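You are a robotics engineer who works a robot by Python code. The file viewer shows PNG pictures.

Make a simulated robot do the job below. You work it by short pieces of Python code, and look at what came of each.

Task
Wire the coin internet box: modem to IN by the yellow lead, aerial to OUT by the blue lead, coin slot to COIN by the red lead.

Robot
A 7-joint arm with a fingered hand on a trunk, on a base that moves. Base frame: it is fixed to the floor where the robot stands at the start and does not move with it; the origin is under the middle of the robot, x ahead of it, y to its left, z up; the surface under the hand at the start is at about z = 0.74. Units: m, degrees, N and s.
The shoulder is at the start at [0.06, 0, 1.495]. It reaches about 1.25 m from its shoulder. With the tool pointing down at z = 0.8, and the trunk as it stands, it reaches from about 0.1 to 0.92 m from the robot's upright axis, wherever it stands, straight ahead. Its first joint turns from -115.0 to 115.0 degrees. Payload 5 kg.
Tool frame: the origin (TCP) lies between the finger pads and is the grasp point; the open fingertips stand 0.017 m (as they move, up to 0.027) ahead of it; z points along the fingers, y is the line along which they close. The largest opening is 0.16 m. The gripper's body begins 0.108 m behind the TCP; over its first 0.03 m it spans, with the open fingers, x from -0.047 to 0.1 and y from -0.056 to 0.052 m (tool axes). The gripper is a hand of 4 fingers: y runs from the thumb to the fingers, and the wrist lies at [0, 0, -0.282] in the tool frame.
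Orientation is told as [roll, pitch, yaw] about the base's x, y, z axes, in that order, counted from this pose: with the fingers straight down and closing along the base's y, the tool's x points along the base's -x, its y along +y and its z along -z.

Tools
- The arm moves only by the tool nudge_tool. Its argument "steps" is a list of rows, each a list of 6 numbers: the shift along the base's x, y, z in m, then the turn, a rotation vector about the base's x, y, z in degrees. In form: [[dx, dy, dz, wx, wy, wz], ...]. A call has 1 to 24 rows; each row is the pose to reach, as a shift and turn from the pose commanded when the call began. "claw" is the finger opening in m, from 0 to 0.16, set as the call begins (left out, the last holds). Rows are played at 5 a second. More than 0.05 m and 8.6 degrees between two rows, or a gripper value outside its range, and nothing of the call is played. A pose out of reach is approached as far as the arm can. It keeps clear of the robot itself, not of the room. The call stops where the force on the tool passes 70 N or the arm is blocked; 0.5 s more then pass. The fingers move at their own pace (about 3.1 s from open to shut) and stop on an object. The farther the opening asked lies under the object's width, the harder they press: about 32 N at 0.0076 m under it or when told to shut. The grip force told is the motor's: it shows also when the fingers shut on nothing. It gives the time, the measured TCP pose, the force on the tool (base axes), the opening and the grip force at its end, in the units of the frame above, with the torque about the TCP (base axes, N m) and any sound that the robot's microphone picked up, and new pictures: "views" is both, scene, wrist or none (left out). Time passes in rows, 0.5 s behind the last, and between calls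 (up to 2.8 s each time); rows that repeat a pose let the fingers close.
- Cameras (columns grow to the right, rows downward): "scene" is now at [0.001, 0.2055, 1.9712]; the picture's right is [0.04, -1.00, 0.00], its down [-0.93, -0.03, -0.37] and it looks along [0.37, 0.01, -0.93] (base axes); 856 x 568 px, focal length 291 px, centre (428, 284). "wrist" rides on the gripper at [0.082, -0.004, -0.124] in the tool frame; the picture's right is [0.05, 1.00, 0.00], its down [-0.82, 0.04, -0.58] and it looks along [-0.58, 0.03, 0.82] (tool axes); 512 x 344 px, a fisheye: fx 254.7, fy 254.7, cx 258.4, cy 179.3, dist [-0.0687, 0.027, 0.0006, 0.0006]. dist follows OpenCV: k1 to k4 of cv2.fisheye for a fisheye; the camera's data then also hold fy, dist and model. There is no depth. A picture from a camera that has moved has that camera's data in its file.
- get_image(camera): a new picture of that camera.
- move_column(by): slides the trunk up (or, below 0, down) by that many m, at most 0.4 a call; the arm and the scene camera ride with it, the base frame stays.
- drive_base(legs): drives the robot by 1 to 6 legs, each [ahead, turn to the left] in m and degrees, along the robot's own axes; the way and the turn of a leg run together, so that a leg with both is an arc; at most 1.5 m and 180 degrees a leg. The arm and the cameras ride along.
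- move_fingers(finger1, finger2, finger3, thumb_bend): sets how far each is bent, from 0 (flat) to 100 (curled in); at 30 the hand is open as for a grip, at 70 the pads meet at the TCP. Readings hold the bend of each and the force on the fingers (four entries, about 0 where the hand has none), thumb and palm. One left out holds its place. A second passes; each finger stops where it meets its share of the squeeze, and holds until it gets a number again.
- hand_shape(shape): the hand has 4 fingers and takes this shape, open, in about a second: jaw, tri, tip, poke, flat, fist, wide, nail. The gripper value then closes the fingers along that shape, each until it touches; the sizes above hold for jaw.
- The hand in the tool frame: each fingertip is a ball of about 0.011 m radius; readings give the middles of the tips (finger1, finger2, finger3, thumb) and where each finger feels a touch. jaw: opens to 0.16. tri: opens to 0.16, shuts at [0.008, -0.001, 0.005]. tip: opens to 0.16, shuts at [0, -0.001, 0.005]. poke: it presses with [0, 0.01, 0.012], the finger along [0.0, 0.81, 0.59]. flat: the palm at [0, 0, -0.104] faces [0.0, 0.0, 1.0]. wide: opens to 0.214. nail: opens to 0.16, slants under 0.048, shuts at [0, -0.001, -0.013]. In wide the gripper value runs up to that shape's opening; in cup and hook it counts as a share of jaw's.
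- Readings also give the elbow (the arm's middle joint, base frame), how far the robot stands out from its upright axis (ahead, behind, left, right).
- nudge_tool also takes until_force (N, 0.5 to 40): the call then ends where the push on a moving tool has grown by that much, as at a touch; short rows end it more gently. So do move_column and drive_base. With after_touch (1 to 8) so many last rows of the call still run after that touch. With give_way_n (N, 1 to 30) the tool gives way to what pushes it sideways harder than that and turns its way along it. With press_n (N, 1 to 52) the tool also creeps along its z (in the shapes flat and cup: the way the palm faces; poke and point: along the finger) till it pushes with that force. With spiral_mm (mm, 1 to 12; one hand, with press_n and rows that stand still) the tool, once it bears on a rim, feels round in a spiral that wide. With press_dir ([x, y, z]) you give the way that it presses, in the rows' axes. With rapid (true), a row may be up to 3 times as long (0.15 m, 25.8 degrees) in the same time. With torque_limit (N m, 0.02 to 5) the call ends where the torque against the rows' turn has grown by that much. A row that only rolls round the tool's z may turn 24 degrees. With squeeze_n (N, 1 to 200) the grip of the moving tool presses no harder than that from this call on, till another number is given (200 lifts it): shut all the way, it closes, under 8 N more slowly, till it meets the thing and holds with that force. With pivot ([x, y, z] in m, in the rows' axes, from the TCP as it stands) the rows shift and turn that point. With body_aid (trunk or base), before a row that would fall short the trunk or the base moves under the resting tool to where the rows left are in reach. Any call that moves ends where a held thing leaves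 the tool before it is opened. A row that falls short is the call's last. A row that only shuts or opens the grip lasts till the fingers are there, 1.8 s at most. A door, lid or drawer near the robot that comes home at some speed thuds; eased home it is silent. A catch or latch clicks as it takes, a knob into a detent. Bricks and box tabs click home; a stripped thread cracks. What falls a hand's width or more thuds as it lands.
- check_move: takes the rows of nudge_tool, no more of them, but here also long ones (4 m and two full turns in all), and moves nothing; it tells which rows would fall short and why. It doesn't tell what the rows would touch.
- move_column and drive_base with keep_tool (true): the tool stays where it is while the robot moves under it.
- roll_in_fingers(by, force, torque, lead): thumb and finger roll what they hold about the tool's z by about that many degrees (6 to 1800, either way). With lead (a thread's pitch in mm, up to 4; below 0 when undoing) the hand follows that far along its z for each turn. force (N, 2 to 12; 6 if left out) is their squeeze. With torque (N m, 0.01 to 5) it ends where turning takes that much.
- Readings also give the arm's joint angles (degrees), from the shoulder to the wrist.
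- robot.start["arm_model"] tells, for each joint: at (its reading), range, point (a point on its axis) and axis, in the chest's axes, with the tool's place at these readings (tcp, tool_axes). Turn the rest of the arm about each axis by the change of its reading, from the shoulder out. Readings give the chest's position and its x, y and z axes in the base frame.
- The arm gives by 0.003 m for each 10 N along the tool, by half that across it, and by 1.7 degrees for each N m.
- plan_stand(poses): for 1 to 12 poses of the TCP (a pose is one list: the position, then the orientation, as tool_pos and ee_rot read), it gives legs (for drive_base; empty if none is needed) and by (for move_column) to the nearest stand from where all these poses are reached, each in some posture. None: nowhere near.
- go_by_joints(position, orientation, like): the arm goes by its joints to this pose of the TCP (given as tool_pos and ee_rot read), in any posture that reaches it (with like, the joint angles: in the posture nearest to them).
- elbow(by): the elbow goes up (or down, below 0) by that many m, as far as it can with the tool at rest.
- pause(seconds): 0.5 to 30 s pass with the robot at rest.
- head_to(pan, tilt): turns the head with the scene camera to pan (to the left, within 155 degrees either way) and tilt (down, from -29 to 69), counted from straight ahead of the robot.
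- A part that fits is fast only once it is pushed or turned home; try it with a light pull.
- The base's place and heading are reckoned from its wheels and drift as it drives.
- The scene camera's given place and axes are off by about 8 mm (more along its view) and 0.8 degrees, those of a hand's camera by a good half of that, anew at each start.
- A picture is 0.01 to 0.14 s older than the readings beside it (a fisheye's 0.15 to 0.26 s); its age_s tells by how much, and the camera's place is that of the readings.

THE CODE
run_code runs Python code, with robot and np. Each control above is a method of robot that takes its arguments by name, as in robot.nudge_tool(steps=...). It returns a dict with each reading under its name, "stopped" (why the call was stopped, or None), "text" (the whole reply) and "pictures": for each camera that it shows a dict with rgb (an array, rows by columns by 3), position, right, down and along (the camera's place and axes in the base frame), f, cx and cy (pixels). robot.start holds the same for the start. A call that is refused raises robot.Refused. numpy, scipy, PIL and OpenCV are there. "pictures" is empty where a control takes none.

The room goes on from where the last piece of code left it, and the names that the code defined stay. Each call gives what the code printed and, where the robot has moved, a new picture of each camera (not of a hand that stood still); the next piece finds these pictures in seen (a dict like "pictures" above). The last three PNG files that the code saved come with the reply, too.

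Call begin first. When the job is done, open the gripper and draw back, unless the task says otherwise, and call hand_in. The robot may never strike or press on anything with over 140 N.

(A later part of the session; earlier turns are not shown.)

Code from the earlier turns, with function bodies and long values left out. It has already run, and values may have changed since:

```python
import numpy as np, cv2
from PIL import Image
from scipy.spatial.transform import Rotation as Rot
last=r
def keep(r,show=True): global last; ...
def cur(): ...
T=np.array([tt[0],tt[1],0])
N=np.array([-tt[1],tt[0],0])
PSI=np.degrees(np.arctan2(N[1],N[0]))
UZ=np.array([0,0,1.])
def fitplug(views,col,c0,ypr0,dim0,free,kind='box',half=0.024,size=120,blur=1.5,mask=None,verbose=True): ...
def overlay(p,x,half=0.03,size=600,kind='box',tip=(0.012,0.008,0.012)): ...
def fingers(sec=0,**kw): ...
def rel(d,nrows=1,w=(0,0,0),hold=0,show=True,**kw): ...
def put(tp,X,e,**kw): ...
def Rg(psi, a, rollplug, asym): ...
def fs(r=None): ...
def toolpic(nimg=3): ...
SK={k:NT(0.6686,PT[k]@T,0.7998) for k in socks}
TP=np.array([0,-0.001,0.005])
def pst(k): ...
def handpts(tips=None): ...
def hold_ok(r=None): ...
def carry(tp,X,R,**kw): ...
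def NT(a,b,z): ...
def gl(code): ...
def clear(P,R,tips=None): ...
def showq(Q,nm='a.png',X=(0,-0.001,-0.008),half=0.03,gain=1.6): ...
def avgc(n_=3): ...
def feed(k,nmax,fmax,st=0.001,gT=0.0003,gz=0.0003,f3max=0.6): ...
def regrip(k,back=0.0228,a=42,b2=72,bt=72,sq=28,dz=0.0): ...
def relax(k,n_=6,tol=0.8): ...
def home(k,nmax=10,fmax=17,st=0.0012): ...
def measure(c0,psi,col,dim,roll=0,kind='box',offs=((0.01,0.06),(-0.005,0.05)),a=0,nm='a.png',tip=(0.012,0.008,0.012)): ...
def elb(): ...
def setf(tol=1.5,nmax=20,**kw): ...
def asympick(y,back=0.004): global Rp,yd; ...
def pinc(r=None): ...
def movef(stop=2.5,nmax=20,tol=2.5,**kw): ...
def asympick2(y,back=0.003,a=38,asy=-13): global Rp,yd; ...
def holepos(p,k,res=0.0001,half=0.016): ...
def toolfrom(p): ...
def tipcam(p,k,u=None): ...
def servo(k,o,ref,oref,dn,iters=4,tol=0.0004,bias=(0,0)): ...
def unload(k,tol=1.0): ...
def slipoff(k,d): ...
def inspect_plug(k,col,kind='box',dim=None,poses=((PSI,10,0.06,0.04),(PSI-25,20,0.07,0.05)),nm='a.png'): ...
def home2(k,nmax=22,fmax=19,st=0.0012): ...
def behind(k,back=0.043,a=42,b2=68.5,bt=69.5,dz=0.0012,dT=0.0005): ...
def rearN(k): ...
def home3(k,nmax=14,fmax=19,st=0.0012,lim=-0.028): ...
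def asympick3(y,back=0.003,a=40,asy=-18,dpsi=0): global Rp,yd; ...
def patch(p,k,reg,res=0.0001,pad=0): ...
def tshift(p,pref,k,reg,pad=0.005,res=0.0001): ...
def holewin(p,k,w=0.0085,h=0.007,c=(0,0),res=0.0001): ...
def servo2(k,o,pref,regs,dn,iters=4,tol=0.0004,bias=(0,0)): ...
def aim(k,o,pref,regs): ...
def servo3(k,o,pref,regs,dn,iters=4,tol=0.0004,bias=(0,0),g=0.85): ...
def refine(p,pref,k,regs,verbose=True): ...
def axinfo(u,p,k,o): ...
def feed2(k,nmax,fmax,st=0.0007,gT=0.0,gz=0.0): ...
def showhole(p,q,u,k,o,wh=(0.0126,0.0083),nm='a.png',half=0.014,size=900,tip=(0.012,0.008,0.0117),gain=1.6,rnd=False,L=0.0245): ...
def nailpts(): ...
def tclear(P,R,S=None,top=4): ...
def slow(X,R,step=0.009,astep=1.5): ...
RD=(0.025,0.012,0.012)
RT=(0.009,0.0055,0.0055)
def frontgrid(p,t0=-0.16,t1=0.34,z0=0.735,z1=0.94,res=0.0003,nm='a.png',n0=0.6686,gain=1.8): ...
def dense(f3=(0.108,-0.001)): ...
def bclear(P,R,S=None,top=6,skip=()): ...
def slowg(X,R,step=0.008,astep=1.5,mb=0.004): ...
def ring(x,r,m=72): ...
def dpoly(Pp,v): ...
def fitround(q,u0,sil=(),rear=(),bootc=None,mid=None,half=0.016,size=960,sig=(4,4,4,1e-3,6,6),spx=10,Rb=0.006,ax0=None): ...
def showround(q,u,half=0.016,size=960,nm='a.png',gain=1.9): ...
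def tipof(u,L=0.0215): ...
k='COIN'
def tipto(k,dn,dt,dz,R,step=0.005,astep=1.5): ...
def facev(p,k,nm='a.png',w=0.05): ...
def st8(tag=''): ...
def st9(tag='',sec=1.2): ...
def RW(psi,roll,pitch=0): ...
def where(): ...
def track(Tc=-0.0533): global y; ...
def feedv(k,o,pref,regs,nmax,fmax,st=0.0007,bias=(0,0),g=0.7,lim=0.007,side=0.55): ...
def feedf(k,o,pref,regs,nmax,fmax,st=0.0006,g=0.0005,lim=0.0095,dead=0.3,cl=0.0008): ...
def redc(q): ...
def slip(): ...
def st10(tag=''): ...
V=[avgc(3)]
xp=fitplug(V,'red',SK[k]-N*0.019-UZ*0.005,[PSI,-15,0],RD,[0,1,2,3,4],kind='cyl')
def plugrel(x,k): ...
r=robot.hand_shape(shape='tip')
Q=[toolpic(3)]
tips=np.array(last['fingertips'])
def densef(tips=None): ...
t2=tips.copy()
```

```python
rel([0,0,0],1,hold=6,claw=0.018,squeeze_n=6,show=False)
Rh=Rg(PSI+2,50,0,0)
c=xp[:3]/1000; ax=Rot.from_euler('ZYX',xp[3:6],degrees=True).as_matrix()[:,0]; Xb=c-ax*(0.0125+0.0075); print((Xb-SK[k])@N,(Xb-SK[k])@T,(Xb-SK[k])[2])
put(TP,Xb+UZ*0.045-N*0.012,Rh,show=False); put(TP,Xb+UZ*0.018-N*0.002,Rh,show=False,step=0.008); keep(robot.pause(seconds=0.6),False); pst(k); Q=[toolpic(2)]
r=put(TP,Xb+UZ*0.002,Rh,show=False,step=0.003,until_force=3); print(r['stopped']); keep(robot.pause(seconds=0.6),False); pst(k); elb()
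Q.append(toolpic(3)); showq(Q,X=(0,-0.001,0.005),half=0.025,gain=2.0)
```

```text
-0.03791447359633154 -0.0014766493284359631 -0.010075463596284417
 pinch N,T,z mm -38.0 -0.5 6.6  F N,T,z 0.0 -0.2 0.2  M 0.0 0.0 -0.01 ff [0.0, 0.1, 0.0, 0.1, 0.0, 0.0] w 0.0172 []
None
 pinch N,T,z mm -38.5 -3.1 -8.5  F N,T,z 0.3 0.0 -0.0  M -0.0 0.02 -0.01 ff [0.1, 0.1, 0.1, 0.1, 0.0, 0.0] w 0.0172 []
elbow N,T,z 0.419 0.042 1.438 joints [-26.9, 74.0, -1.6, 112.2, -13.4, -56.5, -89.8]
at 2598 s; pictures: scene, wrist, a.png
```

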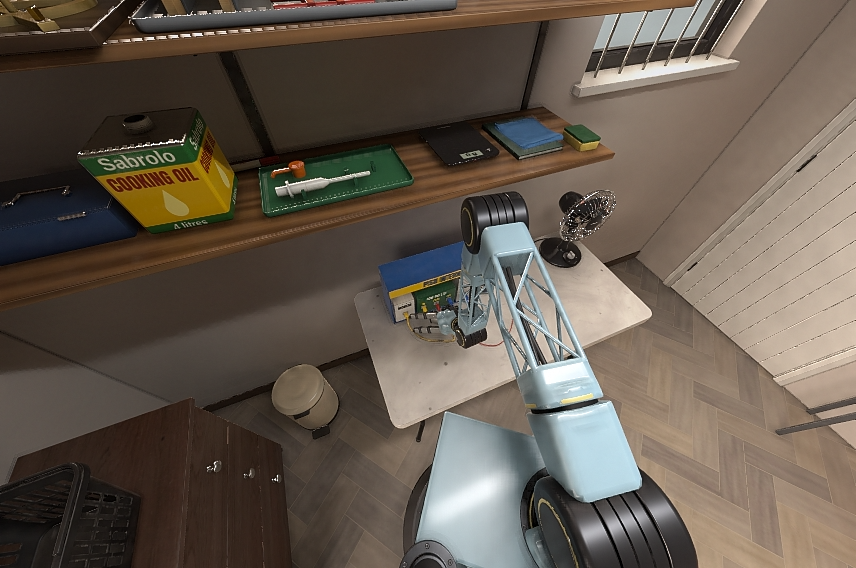

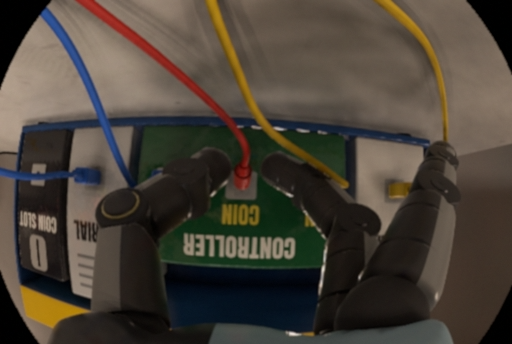

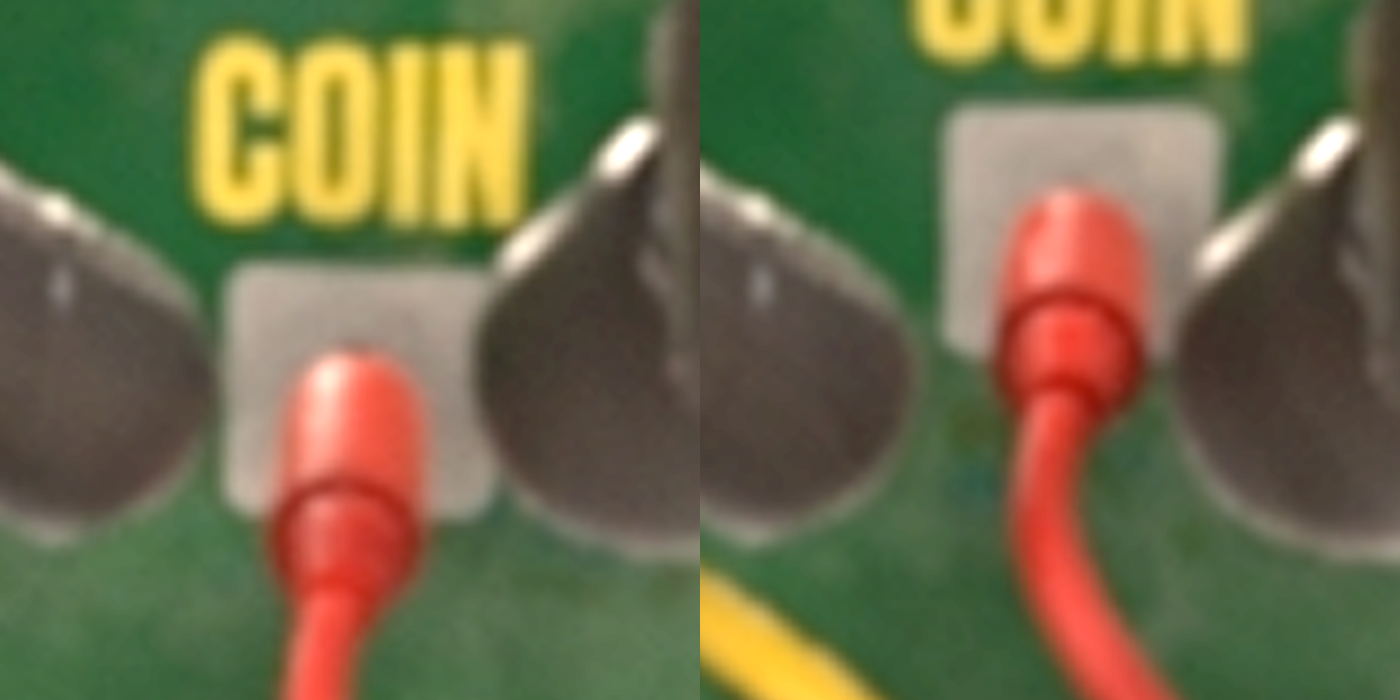

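```python
rel(T*0.0014-UZ*0.0018,2,hold=3,show=False); keep(robot.pause(seconds=0.6),False); pst(k); Q=[toolpic(2)]
rel([0,0,0],1,hold=5,claw=0.011,show=False); keep(robot.pause(seconds=0.6),False); pst(k); Q.append(toolpic(2))
showq(Q,X=(0,-0.001,0.005),half=0.025,gain=2.0)
```

```text
pinch N,T,z mm -37.6 -1.0 -7.7  F N,T,z 0.1 0.1 0.4  M -0.04 0.03 0.01 ff [0.1, 0.0, 0.0, 0.0, 0.0, 0.0] w 0.0172 []
 pinch N,T,z mm -37.6 -1.0 -7.7  F N,T,z -0.4 0.0 -0.1  M 0.01 0.01 0.01 ff [0.0, 0.1, 0.1, 0.1, 0.0, 0.0] w 0.0106 []
at 2602 s; pictures: scene, wrist, a.png
```

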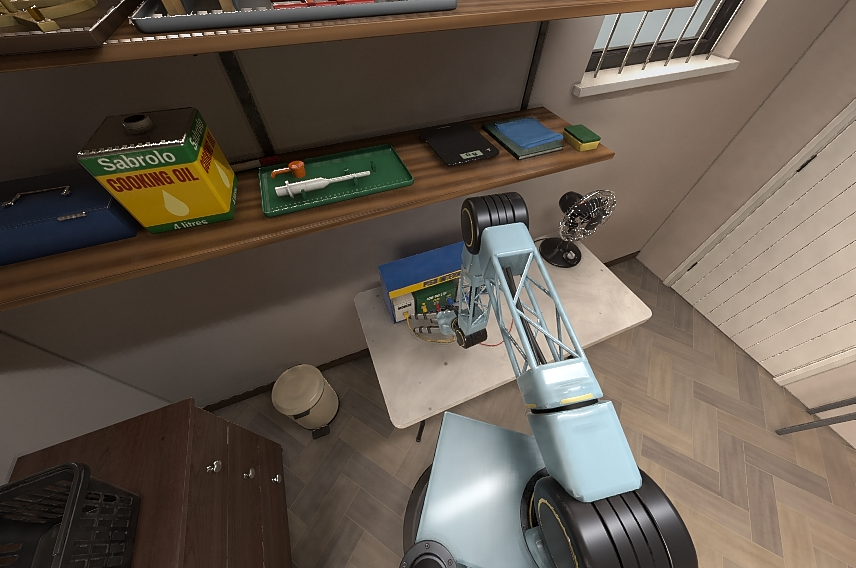

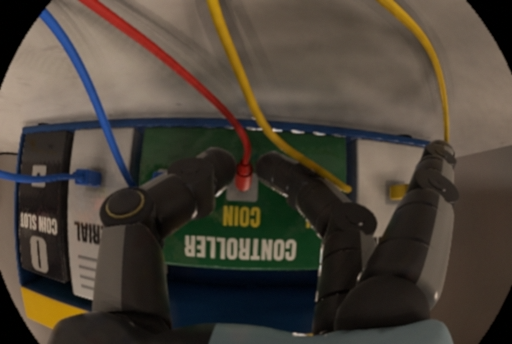

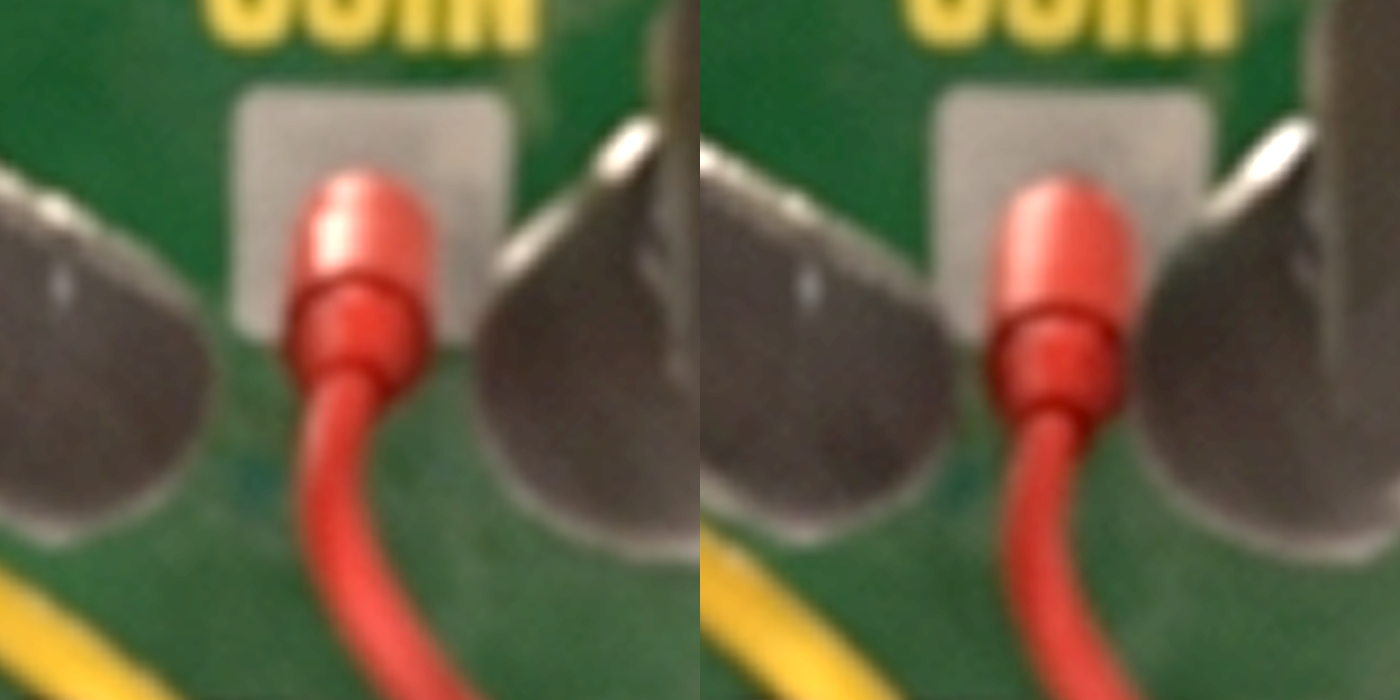

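```python
rel(T*0.0004-UZ*0.0032,1,hold=1,show=False)
rel([0,0,0],1,hold=6,claw=0.0,squeeze_n=6,show=False); fs(); pst(k)
showq([toolpic(3)],X=(0,-0.001,0.005),half=0.025,gain=2.0)
```

```text
bend [18.0, 69.0, 22.0, 70.0] ff [0.1, 5.5, 0.1, 0.1, 6.2, 0.0] f2 [-0.0002  0.0107  0.0072] th [-0.0003 -0.0141  0.0043] dist 0.025 ang 6.7 touch [None, [-0.0011, 0.0033, 0.0069], None, [-0.001, -0.0044, 0.0057]] gf 5.5 F [0.3, -1.2, -0.1]
 pinch N,T,z mm -38.0 -1.1 -12.1  F N,T,z -0.4 0.1 0.0  M -0.01 0.02 0.02 ff [0.1, 5.5, 0.1, 0.1, 6.2, 0.0] w 0.0 []
at 2605 s; pictures: scene, wrist, a.png
```

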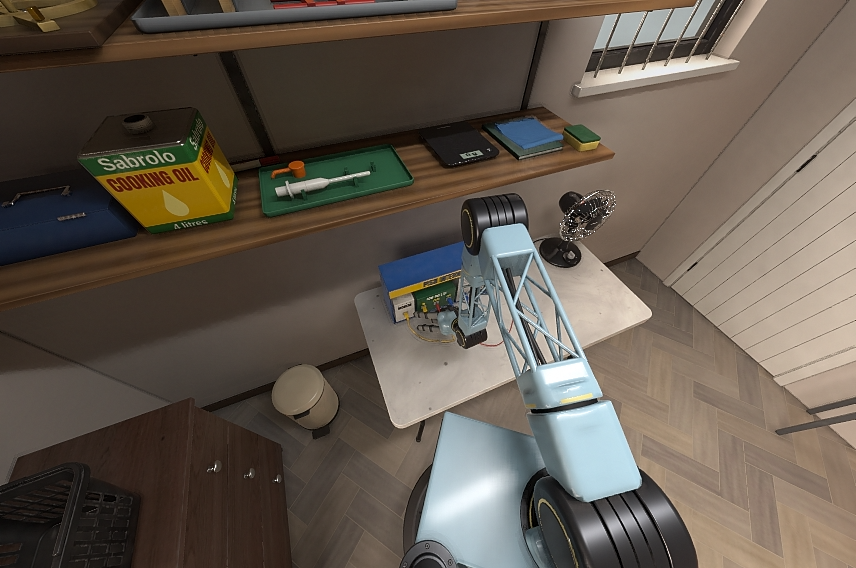

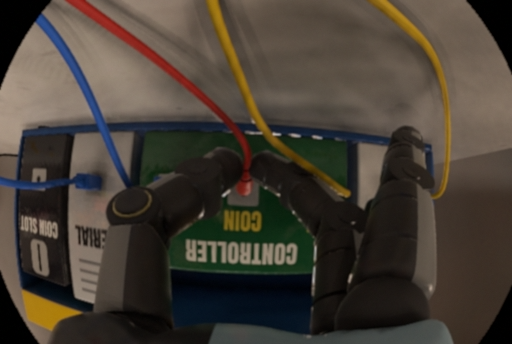

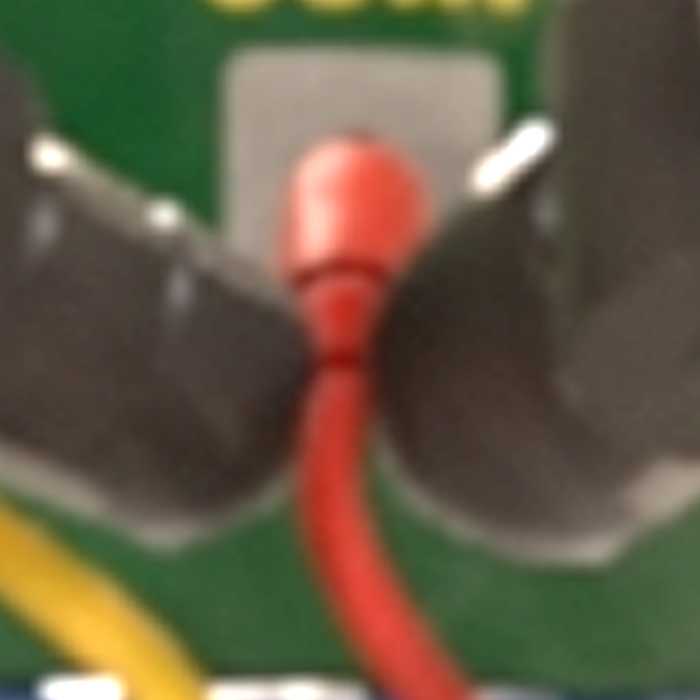

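```python
Q=[]
def st11(tag=''):
    keep(robot.pause(seconds=0.6),False); F=pst(k); return F
F=st11()
for i in range(6):
    dn=0.0004 if -F@N<1.0 else (0 if -F@N<3 else -0.0004)
    rel(UZ*0.001+N*dn,1,hold=1,show=False); F=st11()
    if i in (2,5): Q.append(toolpic(2))
    if not hold_ok(): break
fs(); showq(Q,X=(0,-0.001,0.005),half=0.025,gain=2.0)
```

```text
pinch N,T,z mm -38.0 -1.1 -12.1  F N,T,z -0.7 0.1 -0.2  M -0.0 -0.01 0.03 ff [0.0, 5.5, 0.0, 0.0, 6.3, 0.1] w 0.0 []
 pinch N,T,z mm -37.7 -1.0 -11.3  F N,T,z -1.5 -0.5 -0.6  M 0.01 -0.0 0.02 ff [0.0, 5.5, 0.0, 0.0, 6.3, 0.1] w 0.0 []
 pinch N,T,z mm -40.0 0.1 -10.6  F N,T,z -1.3 0.1 -0.4  M 0.04 -0.04 0.01 ff [0.0, 5.7, 0.0, 0.0, 6.3, 0.0] w 0.0 []
 pinch N,T,z mm -39.1 -1.2 -9.9  F N,T,z -1.7 0.0 -0.3  M -0.02 -0.0 0.0 ff [0.1, 5.8, 0.0, 0.0, 6.3, 0.0] w 0.0 []
 pinch N,T,z mm -38.7 -0.4 -8.8  F N,T,z -1.3 -0.1 -1.0  M 0.01 -0.04 0.0 ff [0.0, 5.8, 0.0, 0.0, 6.3, 0.0] w 0.0 []
 pinch N,T,z mm -38.6 -0.2 -8.0  F N,T,z -3.1 -0.1 -0.5  M 0.0 -0.02 -0.02 ff [0.0, 6.1, 0.1, 0.0, 6.4, 0.0] w 0.0 []
 pinch N,T,z mm -40.0 -0.4 -7.0  F N,T,z -1.8 -0.0 -0.1  M 0.0 -0.02 -0.02 ff [0.1, 6.0, 0.0, 0.0, 6.1, 0.0] w 0.0 []
 bend [19.0, 69.0, 22.0, 70.0] ff [0.1, 6.0, 0.0, 0.0, 6.1, 0.0] f2 [-0.0002  0.0107  0.0072] th [-0.0003 -0.0141  0.0043] dist 0.025 ang 6.7 touch [None, [-0.0004, 0.0031, 0.0068], None, [-0.0014, -0.0048, 0.0064]] gf 6.0 F [-0.8, -0.9, -0.7]
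at 2613 s; pictures: scene, wrist, a.png
```

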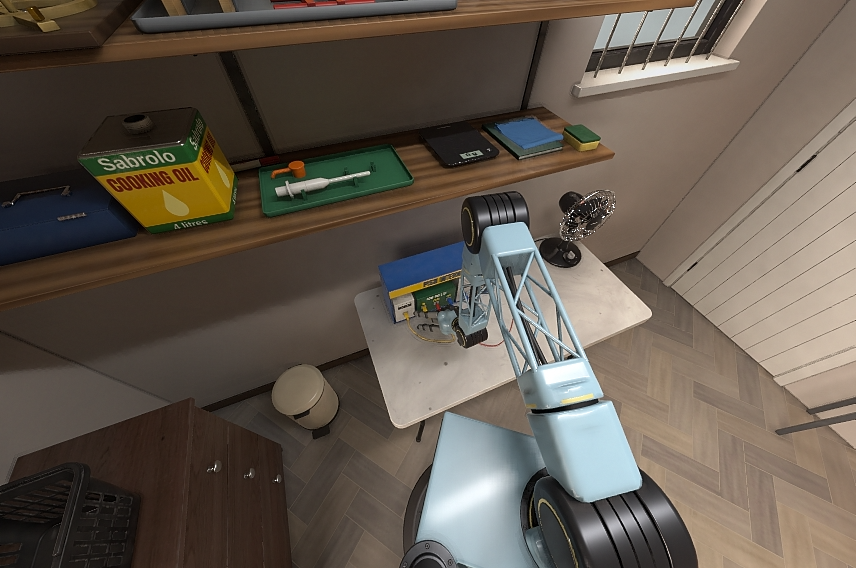

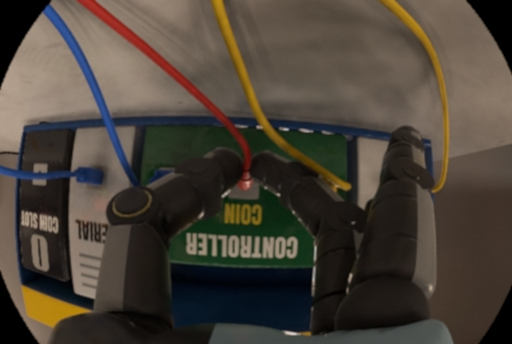

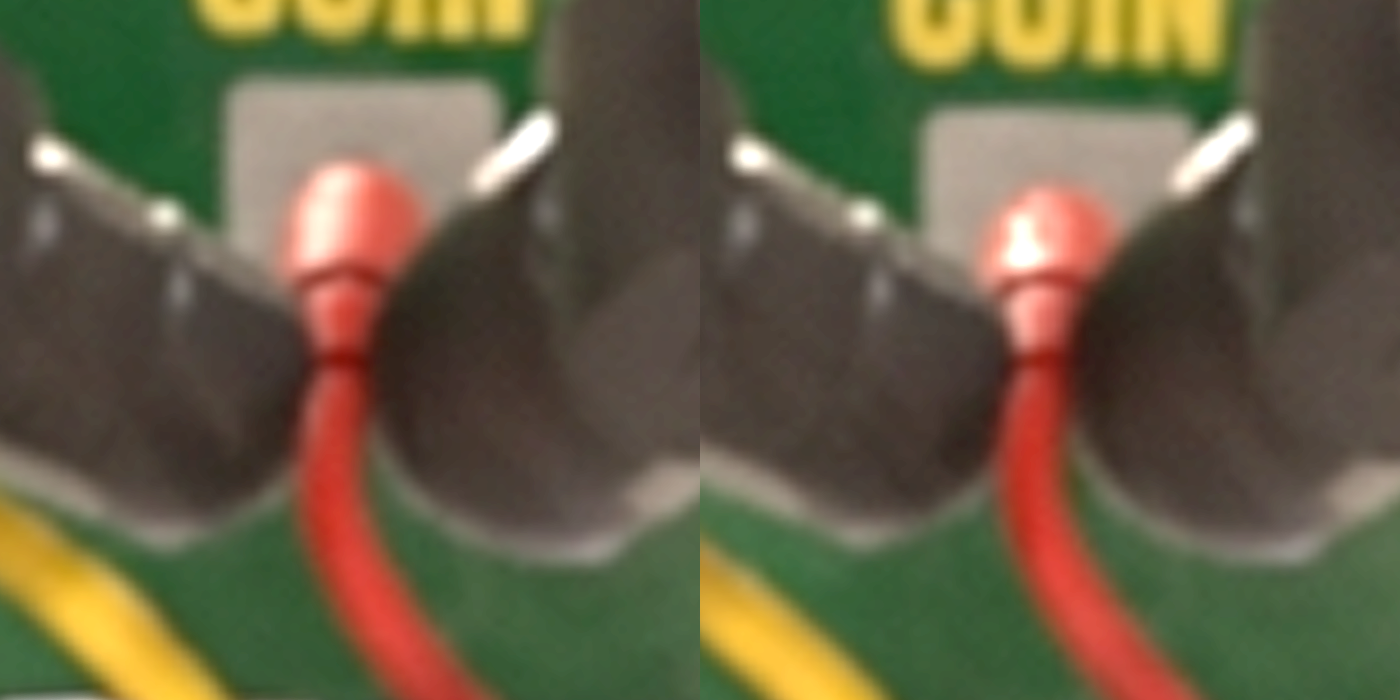

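```python
Q=[]
for i in range(9):
    P,R=cur(); X=P+R@TP-SK[k]
    if X[2]>-0.0007: break
    dn=0.0004 if -F@N<1.0 else (0 if -F@N<3 else -0.0004)
    rel(UZ*0.001+N*dn,1,hold=1,show=False); F=st11()
    if i==3: Q.append(toolpic(2))
    if not hold_ok(): break
Q.append(toolpic(3)); fs(); showq(Q,X=(0,-0.001,0.005),half=0.025,gain=2.0)
p=avgc(3); facev(p,k,'b.png'); print('cam rel',(np.array(p['position'])-SK[k])@N,(np.array(p['position'])-SK[k])@T,p['position'][2]-SK[k][2])
```

```text
pinch N,T,z mm -39.9 -0.3 -6.4  F N,T,z -1.8 -0.1 -0.9  M 0.01 -0.01 0.01 ff [0.0, 6.0, 0.0, 0.0, 6.4, 0.0] w 0.0 []
 pinch N,T,z mm -39.5 -0.3 -5.4  F N,T,z -1.6 0.3 -0.6  M 0.03 -0.0 -0.01 ff [0.1, 6.1, 0.1, 0.0, 6.2, 0.0] w 0.0 []
 pinch N,T,z mm -39.5 -0.0 -4.7  F N,T,z -2.8 0.2 -1.3  M -0.0 -0.01 0.0 ff [0.0, 6.4, 0.0, 0.0, 6.4, 0.1] w 0.0 []
 pinch N,T,z mm -38.9 -0.2 -3.5  F N,T,z -3.1 -0.3 -1.0  M -0.02 -0.04 0.0 ff [0.0, 6.5, 0.0, 0.0, 6.4, 0.1] w 0.0 []
 pinch N,T,z mm -38.1 -1.7 -1.9  F N,T,z -2.2 0.4 -0.6  M 0.03 0.02 0.0 ff [0.0, 6.2, 0.0, 0.0, 6.5, 0.1] w 0.0 []
 pinch N,T,z mm -39.1 -0.5 -1.1  F N,T,z -1.6 -0.0 -0.8  M 0.02 -0.03 -0.02 ff [0.1, 5.9, 0.0, 0.0, 6.3, 0.0] w 0.0 []
 pinch N,T,z mm -39.2 -0.3 0.2  F N,T,z -1.4 -0.5 -0.7  M -0.01 -0.01 0.01 ff [0.0, 6.3, 0.0, 0.1, 6.0, 0.0] w 0.0 []
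 bend [19.0, 69.0, 22.0, 70.0] ff [0.0, 6.3, 0.0, 0.1, 6.0, 0.0] f2 [-0.0002  0.0107  0.0072] th [-0.0003 -0.0141  0.0043] dist 0.025 ang 6.7 touch [None, [-0.0016, 0.0031, 0.0077], None, [-0.0009, -0.0044, 0.0054]] gf 5.8 F [-1.8, -0.9, -0.7]
cam rel -0.19815614305097118 0.00313665084266262 0.018947900224196346
at 2620 s; pictures: scene, wrist, a.png, b.png
```

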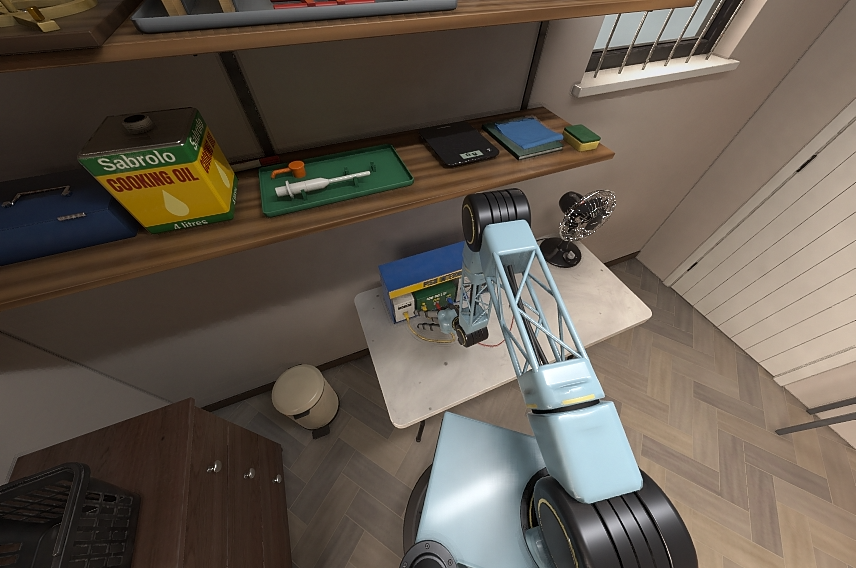

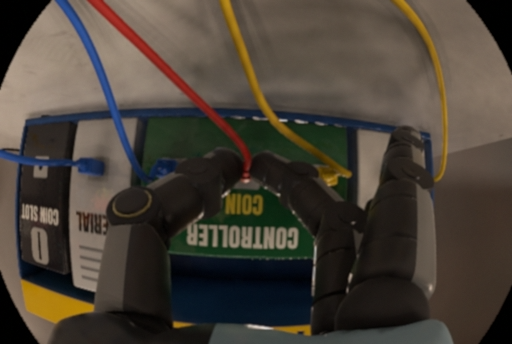

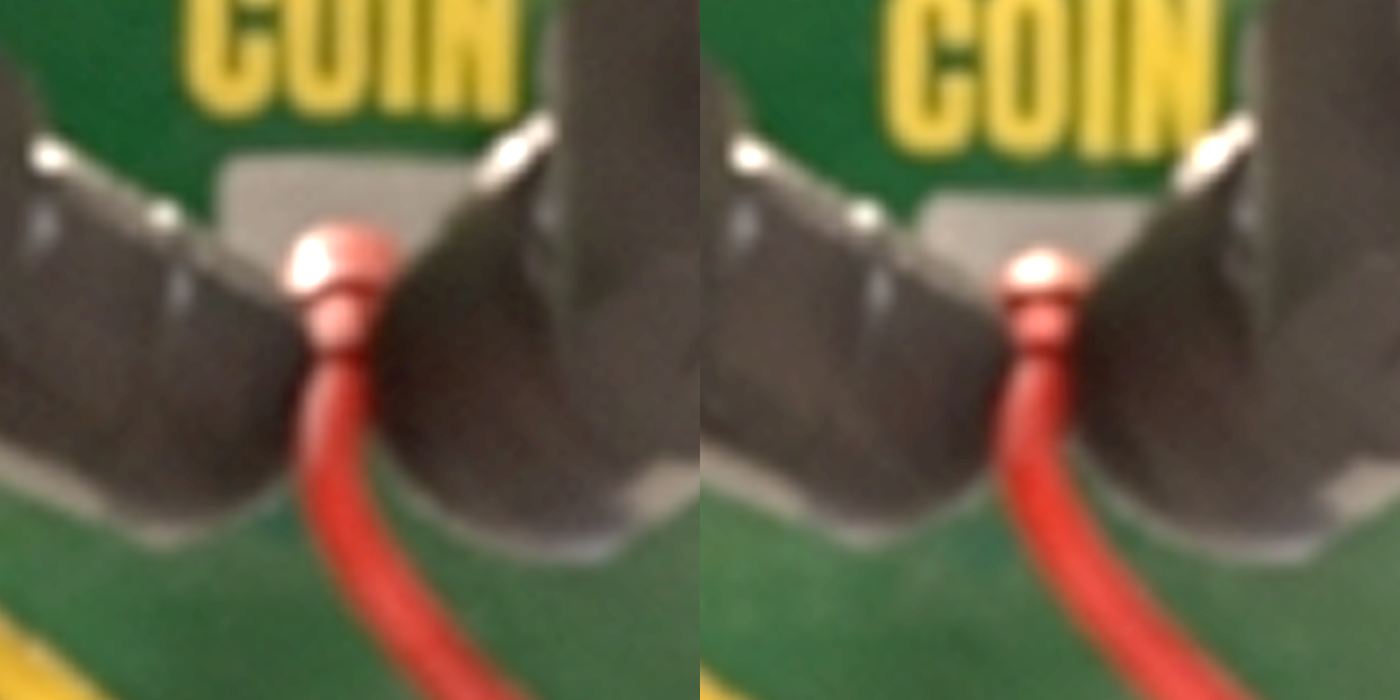

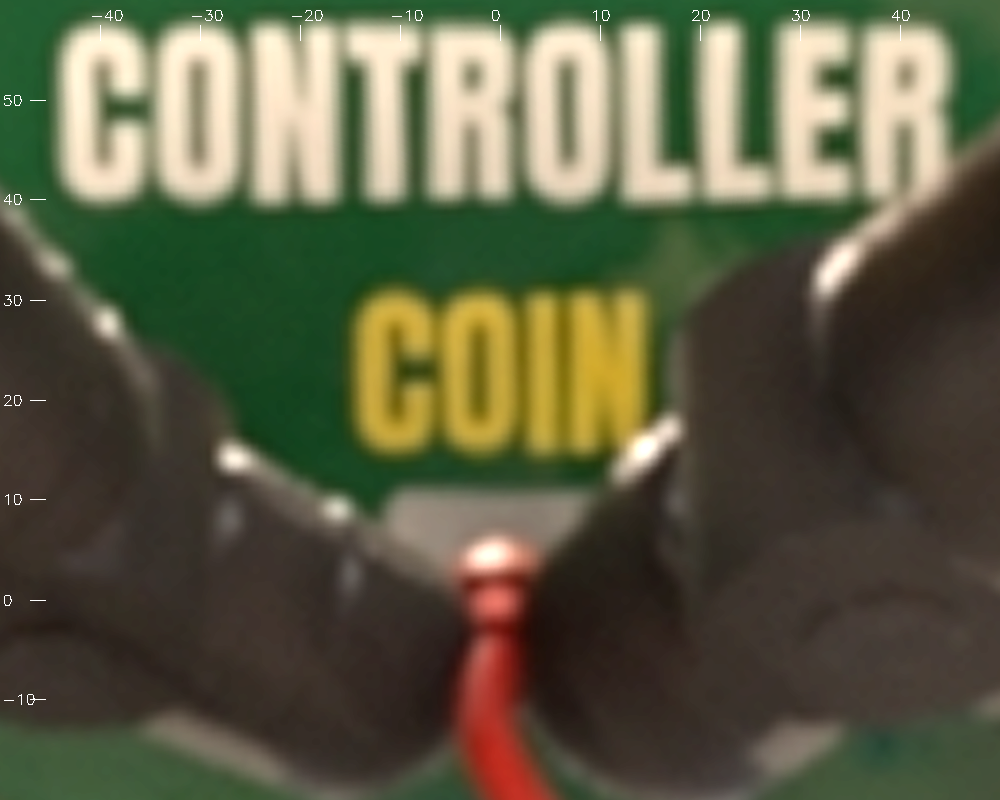

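```python
rel(UZ*0.0006,1,hold=4,squeeze_n=9,show=False); F=st11(); fs()
def home4(k,nmax,fmax,st=0.0007,lim=-0.0285,tz=(0,0)):
    Q=[]
    for i in range(nmax):
        P,R=cur(); X=P+R@TP-SK[k]
        r=rel(N*st,1,hold=2,show=False); hd_='heard' in r['text']; F=pst(k); P,R=cur()
        if hd_ or -F@N>fmax or not hold_ok() or max(last['finger forces'][0],last['finger forces'][2])>1 or (P+R@TP-SK[k])@N>lim: break
    fs(); return F
F=home4(k,7,9)
showq([toolpic(3)],X=(0,-0.001,0.005),half=0.025,gain=2.0); facev(avgc(3),k,'b.png')
```

```text
pinch N,T,z mm -39.7 -1.4 0.7  F N,T,z -1.3 -0.4 -0.3  M -0.0 -0.03 0.0 ff [0.1, 7.9, 0.0, 0.1, 8.7, 0.0] w 0.0001 []
 bend [19.0, 70.0, 22.0, 70.0] ff [0.1, 7.9, 0.0, 0.1, 8.7, 0.0] f2 [-0.0002  0.0107  0.0072] th [-0.0003 -0.0141  0.0043] dist 0.025 ang 6.7 touch [None, [-0.0012, 0.0031, 0.0076], None, [-0.0007, -0.0046, 0.0054]] gf 8.9 F [-1.9, -1.3, -0.1]
 pinch N,T,z mm -39.6 -1.2 0.5  F N,T,z -3.1 0.0 -0.6  M -0.04 -0.05 -0.02 ff [0.0, 8.3, 0.0, 0.1, 8.8, 0.1] w 0.0001 []
 pinch N,T,z mm -39.5 -0.9 0.3  F N,T,z -3.0 0.1 -0.2  M -0.01 0.01 0.0 ff [0.0, 8.3, 0.1, 0.0, 8.7, 0.0] w 0.0001 []
 pinch N,T,z mm -38.2 -0.4 -0.0  F N,T,z -4.3 -0.4 -0.8  M 0.01 -0.03 0.03 ff [0.0, 8.7, 0.1, 0.1, 8.9, 0.0] w 0.0002 []
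 pinch N,T,z mm -39.0 -0.0 0.4  F N,T,z -5.3 -0.5 -0.7  M 0.01 -0.07 0.03 ff [0.0, 8.7, 0.1, 0.1, 9.3, 0.0] w 0.0005 []
 pinch N,T,z mm -36.1 0.1 1.3  F N,T,z -6.1 -0.5 -0.7  M -0.04 -0.05 -0.01 ff [0.0, 8.6, 0.0, 0.0, 9.4, 0.0] w 0.0006 []
 pinch N,T,z mm -36.1 0.1 1.2  F N,T,z -5.6 0.3 -0.9  M 0.0 -0.04 0.02 ff [0.1, 8.7, 0.0, 0.0, 9.5, 0.1] w 0.0006 []
 pinch N,T,z mm -35.8 0.2 1.2  F N,T,z -7.2 -0.0 -0.7  M -0.03 -0.03 -0.01 ff [0.0, 9.2, 0.1, 0.0, 9.6, 0.1] w 0.0006 []
 bend [19.0, 70.0, 22.0, 70.0] ff [0.0, 9.2, 0.1, 0.0, 9.6, 0.1] f2 [-0.0002  0.0107  0.0072] th [-0.0003 -0.0141  0.0043] dist 0.025 ang 6.7 touch [None, [-0.0019, 0.0036, 0.0064], None, [-0.0004, -0.0036, 0.0066]] gf 8.7 F [-6.1, -5.3, 0.2]
at 2627 s; pictures: scene, wrist, a.png, b.png
```

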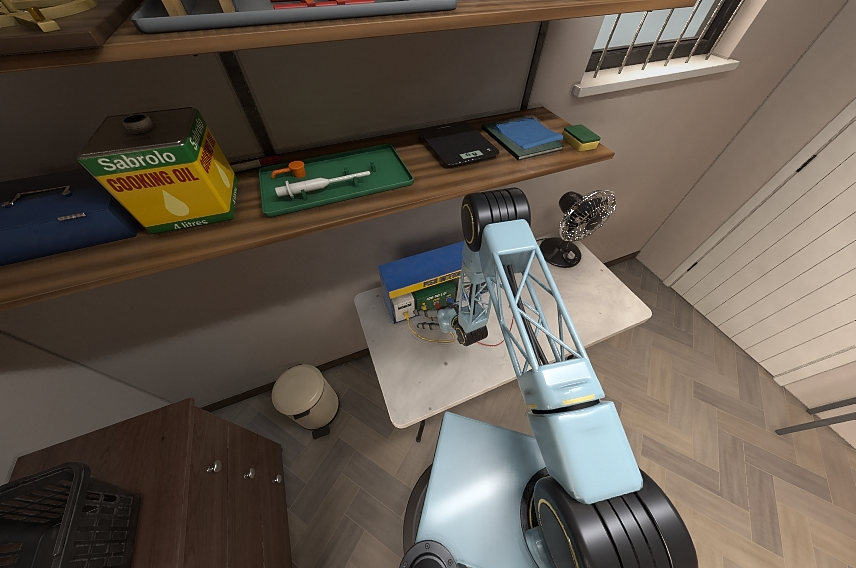

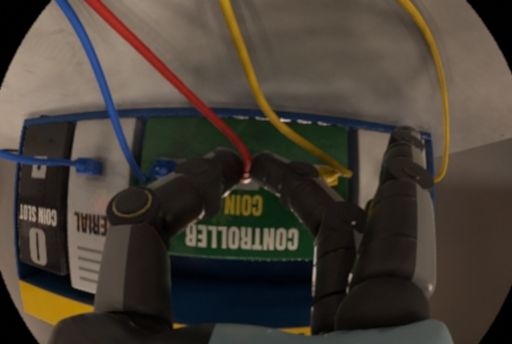

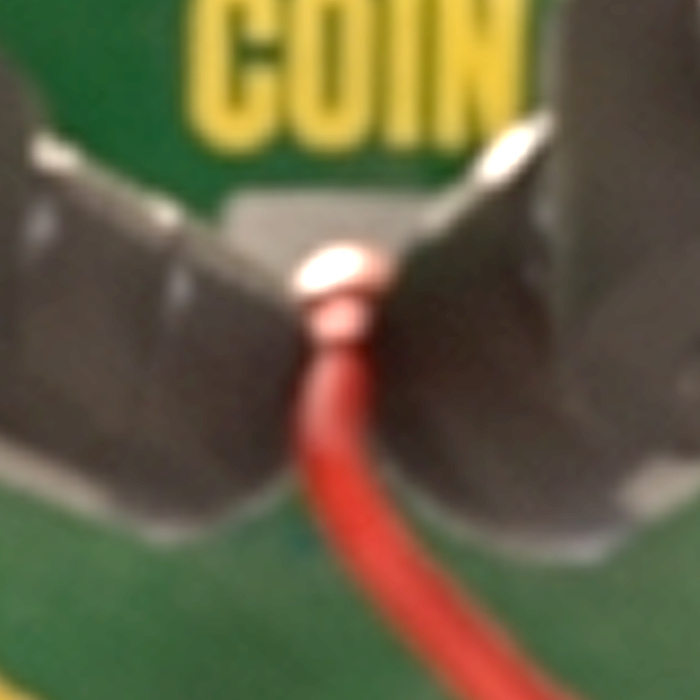

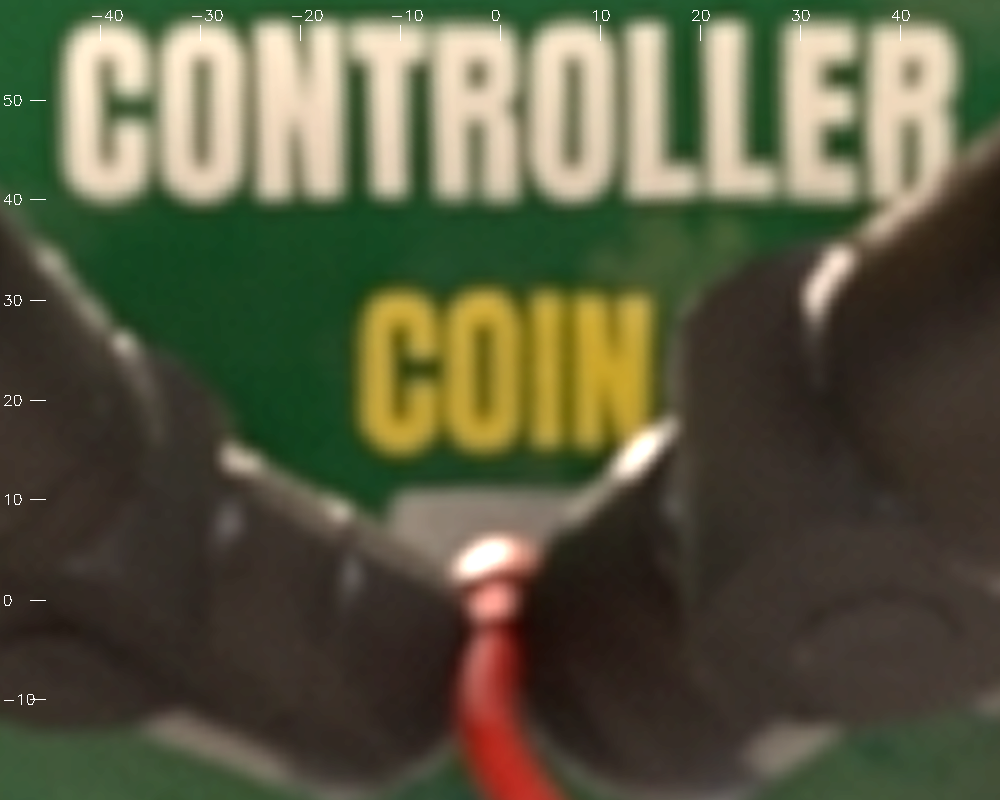

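```python
F=home4(k,9,15)
showq([toolpic(3)],X=(0,-0.001,0.005),half=0.025,gain=2.0)
```

```text
pinch N,T,z mm -36.7 -0.1 1.4  F N,T,z -7.8 -0.0 -0.7  M 0.02 -0.05 -0.04 ff [0.0, 9.3, 0.0, 0.0, 9.8, 0.0] w 0.001 []
 pinch N,T,z mm -36.7 -0.1 1.4  F N,T,z -8.1 -0.1 -0.9  M -0.02 -0.06 0.04 ff [0.0, 9.4, 0.0, 0.0, 9.7, 0.1] w 0.001 []
 pinch N,T,z mm -36.2 -0.1 1.2  F N,T,z -9.4 0.0 -0.8  M 0.01 -0.08 0.03 ff [0.0, 9.8, 0.0, 0.0, 10.1, 0.0] w 0.0011 []
 pinch N,T,z mm -36.2 -0.1 1.2  F N,T,z -9.5 0.1 -0.7  M -0.03 -0.07 0.01 ff [0.0, 9.8, 0.0, 0.1, 10.3, 0.0] w 0.0011 []
 pinch N,T,z mm -34.5 0.4 1.2  F N,T,z -11.1 -0.1 -0.4  M 0.03 -0.04 0.01 ff [0.1, 10.3, 0.0, 0.0, 10.8, 0.0] w 0.0013 []
 pinch N,T,z mm -34.2 0.4 1.6  F N,T,z -11.9 0.2 -0.6  M 0.0 -0.07 0.0 ff [0.0, 10.7, 0.0, 0.1, 11.2, 0.0] w 0.0014 []
 pinch N,T,z mm -34.1 0.4 1.7  F N,T,z -11.6 0.2 -0.1  M 0.01 -0.04 -0.02 ff [0.0, 10.7, 0.0, 0.1, 11.1, 0.0] w 0.0014 []
 pinch N,T,z mm -31.5 0.3 1.5  F N,T,z -8.6 -0.4 -0.4  M -0.04 -0.03 0.02 ff [0.1, 10.4, 0.0, 0.1, 10.5, 0.0] w 0.0014 ['heard: snap']
 bend [19.0, 70.0, 22.0, 69.0] ff [0.1, 10.4, 0.0, 0.1, 10.5, 0.0] f2 [0.0006 0.0113 0.0062] th [ 0.0001 -0.0135  0.0037] dist 0.0249 ang 5.8 touch [None, [-0.0009, 0.0035, 0.0074], None, [-0.0007, -0.0038, 0.0049]] gf 8.9 F [-7.7, -5.3, 0.1]
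at 2633 s; pictures: scene, wrist, a.png
```

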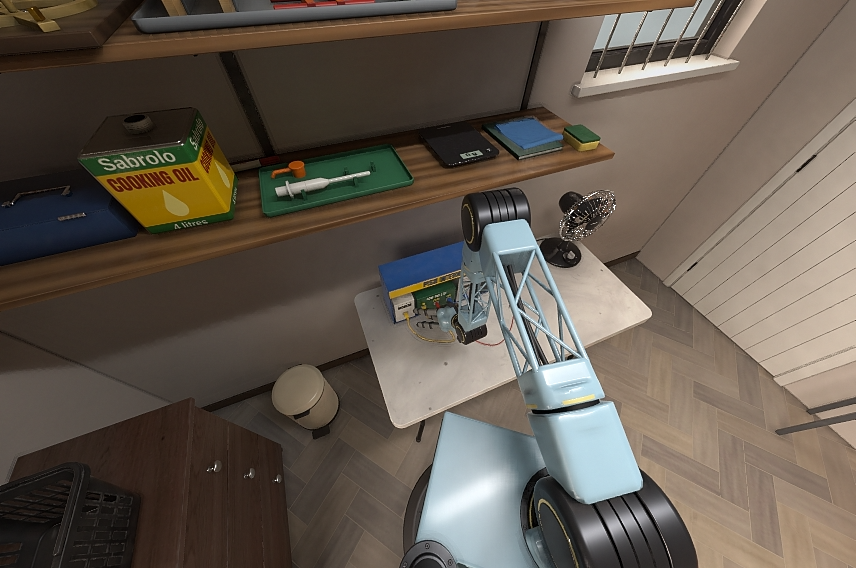

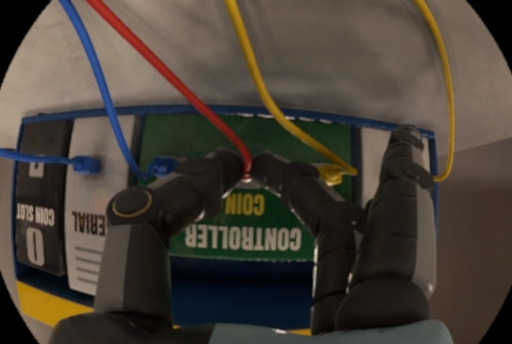

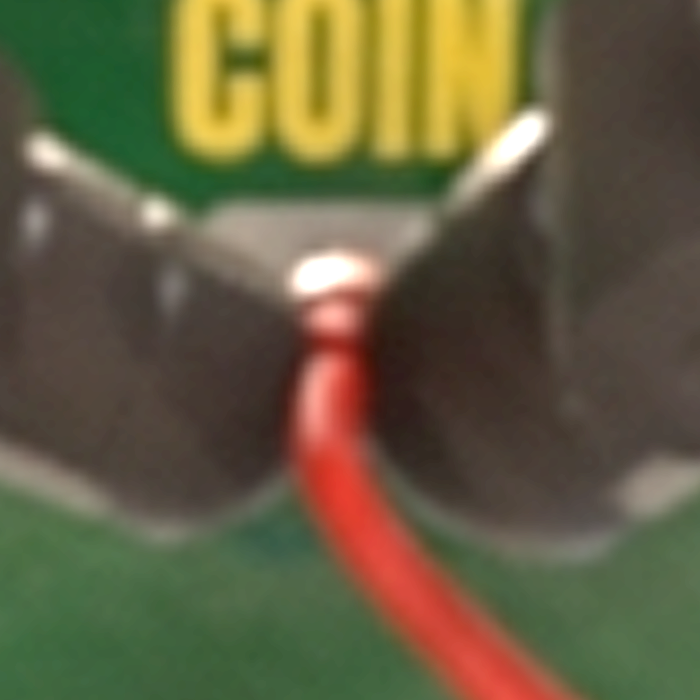

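```python
F=home4(k,2,11)
for i in range(12):
    rel(-N*(0.001 if -F@N>4 else 0.0005),1,hold=2,show=False); F=pst(k)
    if F@N>2.0: break
for i in range(4):
    rel(N*0.0005,1,hold=2,show=False); F=pst(k)
    if F@N<0.5: break
rel([0,0,0],1,hold=7,claw=0.02,show=False); fs()
rel(UZ*0.012-N*0.003,4,show=False); rel(UZ*0.03-N*0.02,5,show=False); rel([0,0,0],1,hold=6,claw=0.05,show=False)
x,V=inspect_plug(k,'red',kind='cyl',dim=RD,poses=((PSI,10,0.06,0.04),(PSI+25,20,0.075,0.05)))
```

```text
pinch N,T,z mm -30.8 0.5 1.3  F N,T,z -8.7 -0.3 -0.3  M -0.01 -0.05 0.01 ff [0.1, 10.6, 0.0, 0.0, 10.3, 0.0] w 0.0014 []
 pinch N,T,z mm -30.6 0.0 1.1  F N,T,z -10.8 -0.6 -1.1  M 0.01 -0.01 0.05 ff [0.1, 10.6, 0.1, 0.1, 10.0, 0.0] w 0.0014 []
 bend [19.0, 70.0, 22.0, 69.0] ff [0.1, 10.6, 0.1, 0.1, 10.0, 0.0] f2 [0.0006 0.0113 0.0062] th [ 0.0001 -0.0135  0.0037] dist 0.0249 ang 5.8 touch [None, [-0.0003, 0.0045, 0.0072], None, [-0.0014, -0.0029, 0.0052]] gf 9.3 F [-9.2, -4.9, -1.8]
 pinch N,T,z mm -30.7 -0.1 1.3  F N,T,z -9.0 -0.4 -1.6  M -0.03 -0.04 0.0 ff [0.0, 10.2, 0.1, 0.1, 10.1, 0.1] w 0.0014 []
 pinch N,T,z mm -31.1 1.4 0.4  F N,T,z -6.4 -0.3 -0.7  M -0.0 -0.09 0.03 ff [0.0, 9.8, 0.0, 0.0, 10.2, 0.0] w 0.0014 []
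 pinch N,T,z mm -31.2 1.6 0.6  F N,T,z -5.8 -0.8 -1.7  M 0.03 -0.03 0.05 ff [0.0, 9.8, 0.0, 0.0, 9.4, 0.0] w 0.0014 []
 pinch N,T,z mm -31.4 1.6 0.3  F N,T,z -3.9 -0.2 -0.5  M 0.01 0.01 0.01 ff [0.0, 9.6, 0.0, 0.0, 9.3, 0.0] w 0.0014 []
 pinch N,T,z mm -31.6 1.4 0.8  F N,T,z -1.9 -0.5 -1.8  M 0.02 -0.02 0.02 ff [0.0, 8.7, 0.0, 0.0, 8.9, 0.0] w 0.0013 []
 pinch N,T,z mm -31.6 1.4 0.9  F N,T,z -1.8 -0.5 -2.1  M 0.02 -0.02 -0.02 ff [0.1, 8.8, 0.0, 0.0, 8.8, 0.0] w 0.0013 []
 pinch N,T,z mm -31.6 1.4 0.9  F N,T,z -1.6 -0.3 -1.8  M 0.03 -0.02 0.04 ff [0.1, 8.8, 0.0, 0.1, 8.9, 0.1] w 0.0013 []
 pinch N,T,z mm -32.1 -0.8 -0.1  F N,T,z -0.0 0.3 -0.8  M -0.03 0.01 -0.01 ff [0.1, 8.0, 0.1, 0.0, 8.8, 0.0] w 0.0011 []
 pinch N,T,z mm -32.3 -0.7 0.2  F N,T,z 2.4 -0.6 -0.9  M -0.02 0.02 0.01 ff [0.0, 7.8, 0.1, 0.1, 8.0, 0.1] w 0.001 []
 pinch N,T,z mm -32.4 -0.6 0.2  F N,T,z 3.1 0.4 -0.6  M 0.02 -0.01 0.0 ff [0.0, 7.9, 0.0, 0.0, 7.8, 0.0] w 0.001 []
 pinch N,T,z mm -31.0 1.0 0.5  F N,T,z 1.4 -0.7 0.0  M -0.03 -0.02 0.01 ff [0.0, 8.5, 0.0, 0.0, 7.9, 0.0] w 0.001 []
 pinch N,T,z mm -30.9 0.9 0.9  F N,T,z -0.3 0.1 -0.8  M -0.02 -0.01 -0.03 ff [0.0, 8.5, 0.1, 0.0, 8.4, 0.0] w 0.0013 []
 bend [3.0, 65.0, 1.0, 65.0] ff [0.0, 0.0, 0.0, 0.1, 0.1, 0.0] f2 [0.     0.0208 0.0055] th [ 0.0006 -0.0222  0.0043] dist 0.043 ang 1.6 touch None gf 0.1 F [-0.6, -0.2, -0.5]
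fit c [552.2265 360.6535 799.8   ] ypr [37.648  0.    90.   ] dim [25. 12. 12.] rms 0.06412910517347198
COIN shoulder N,T,z mm 1.4 0.7 0.0 yaw 0.0
at 2655 s; pictures: scene, wrist, a.png
```

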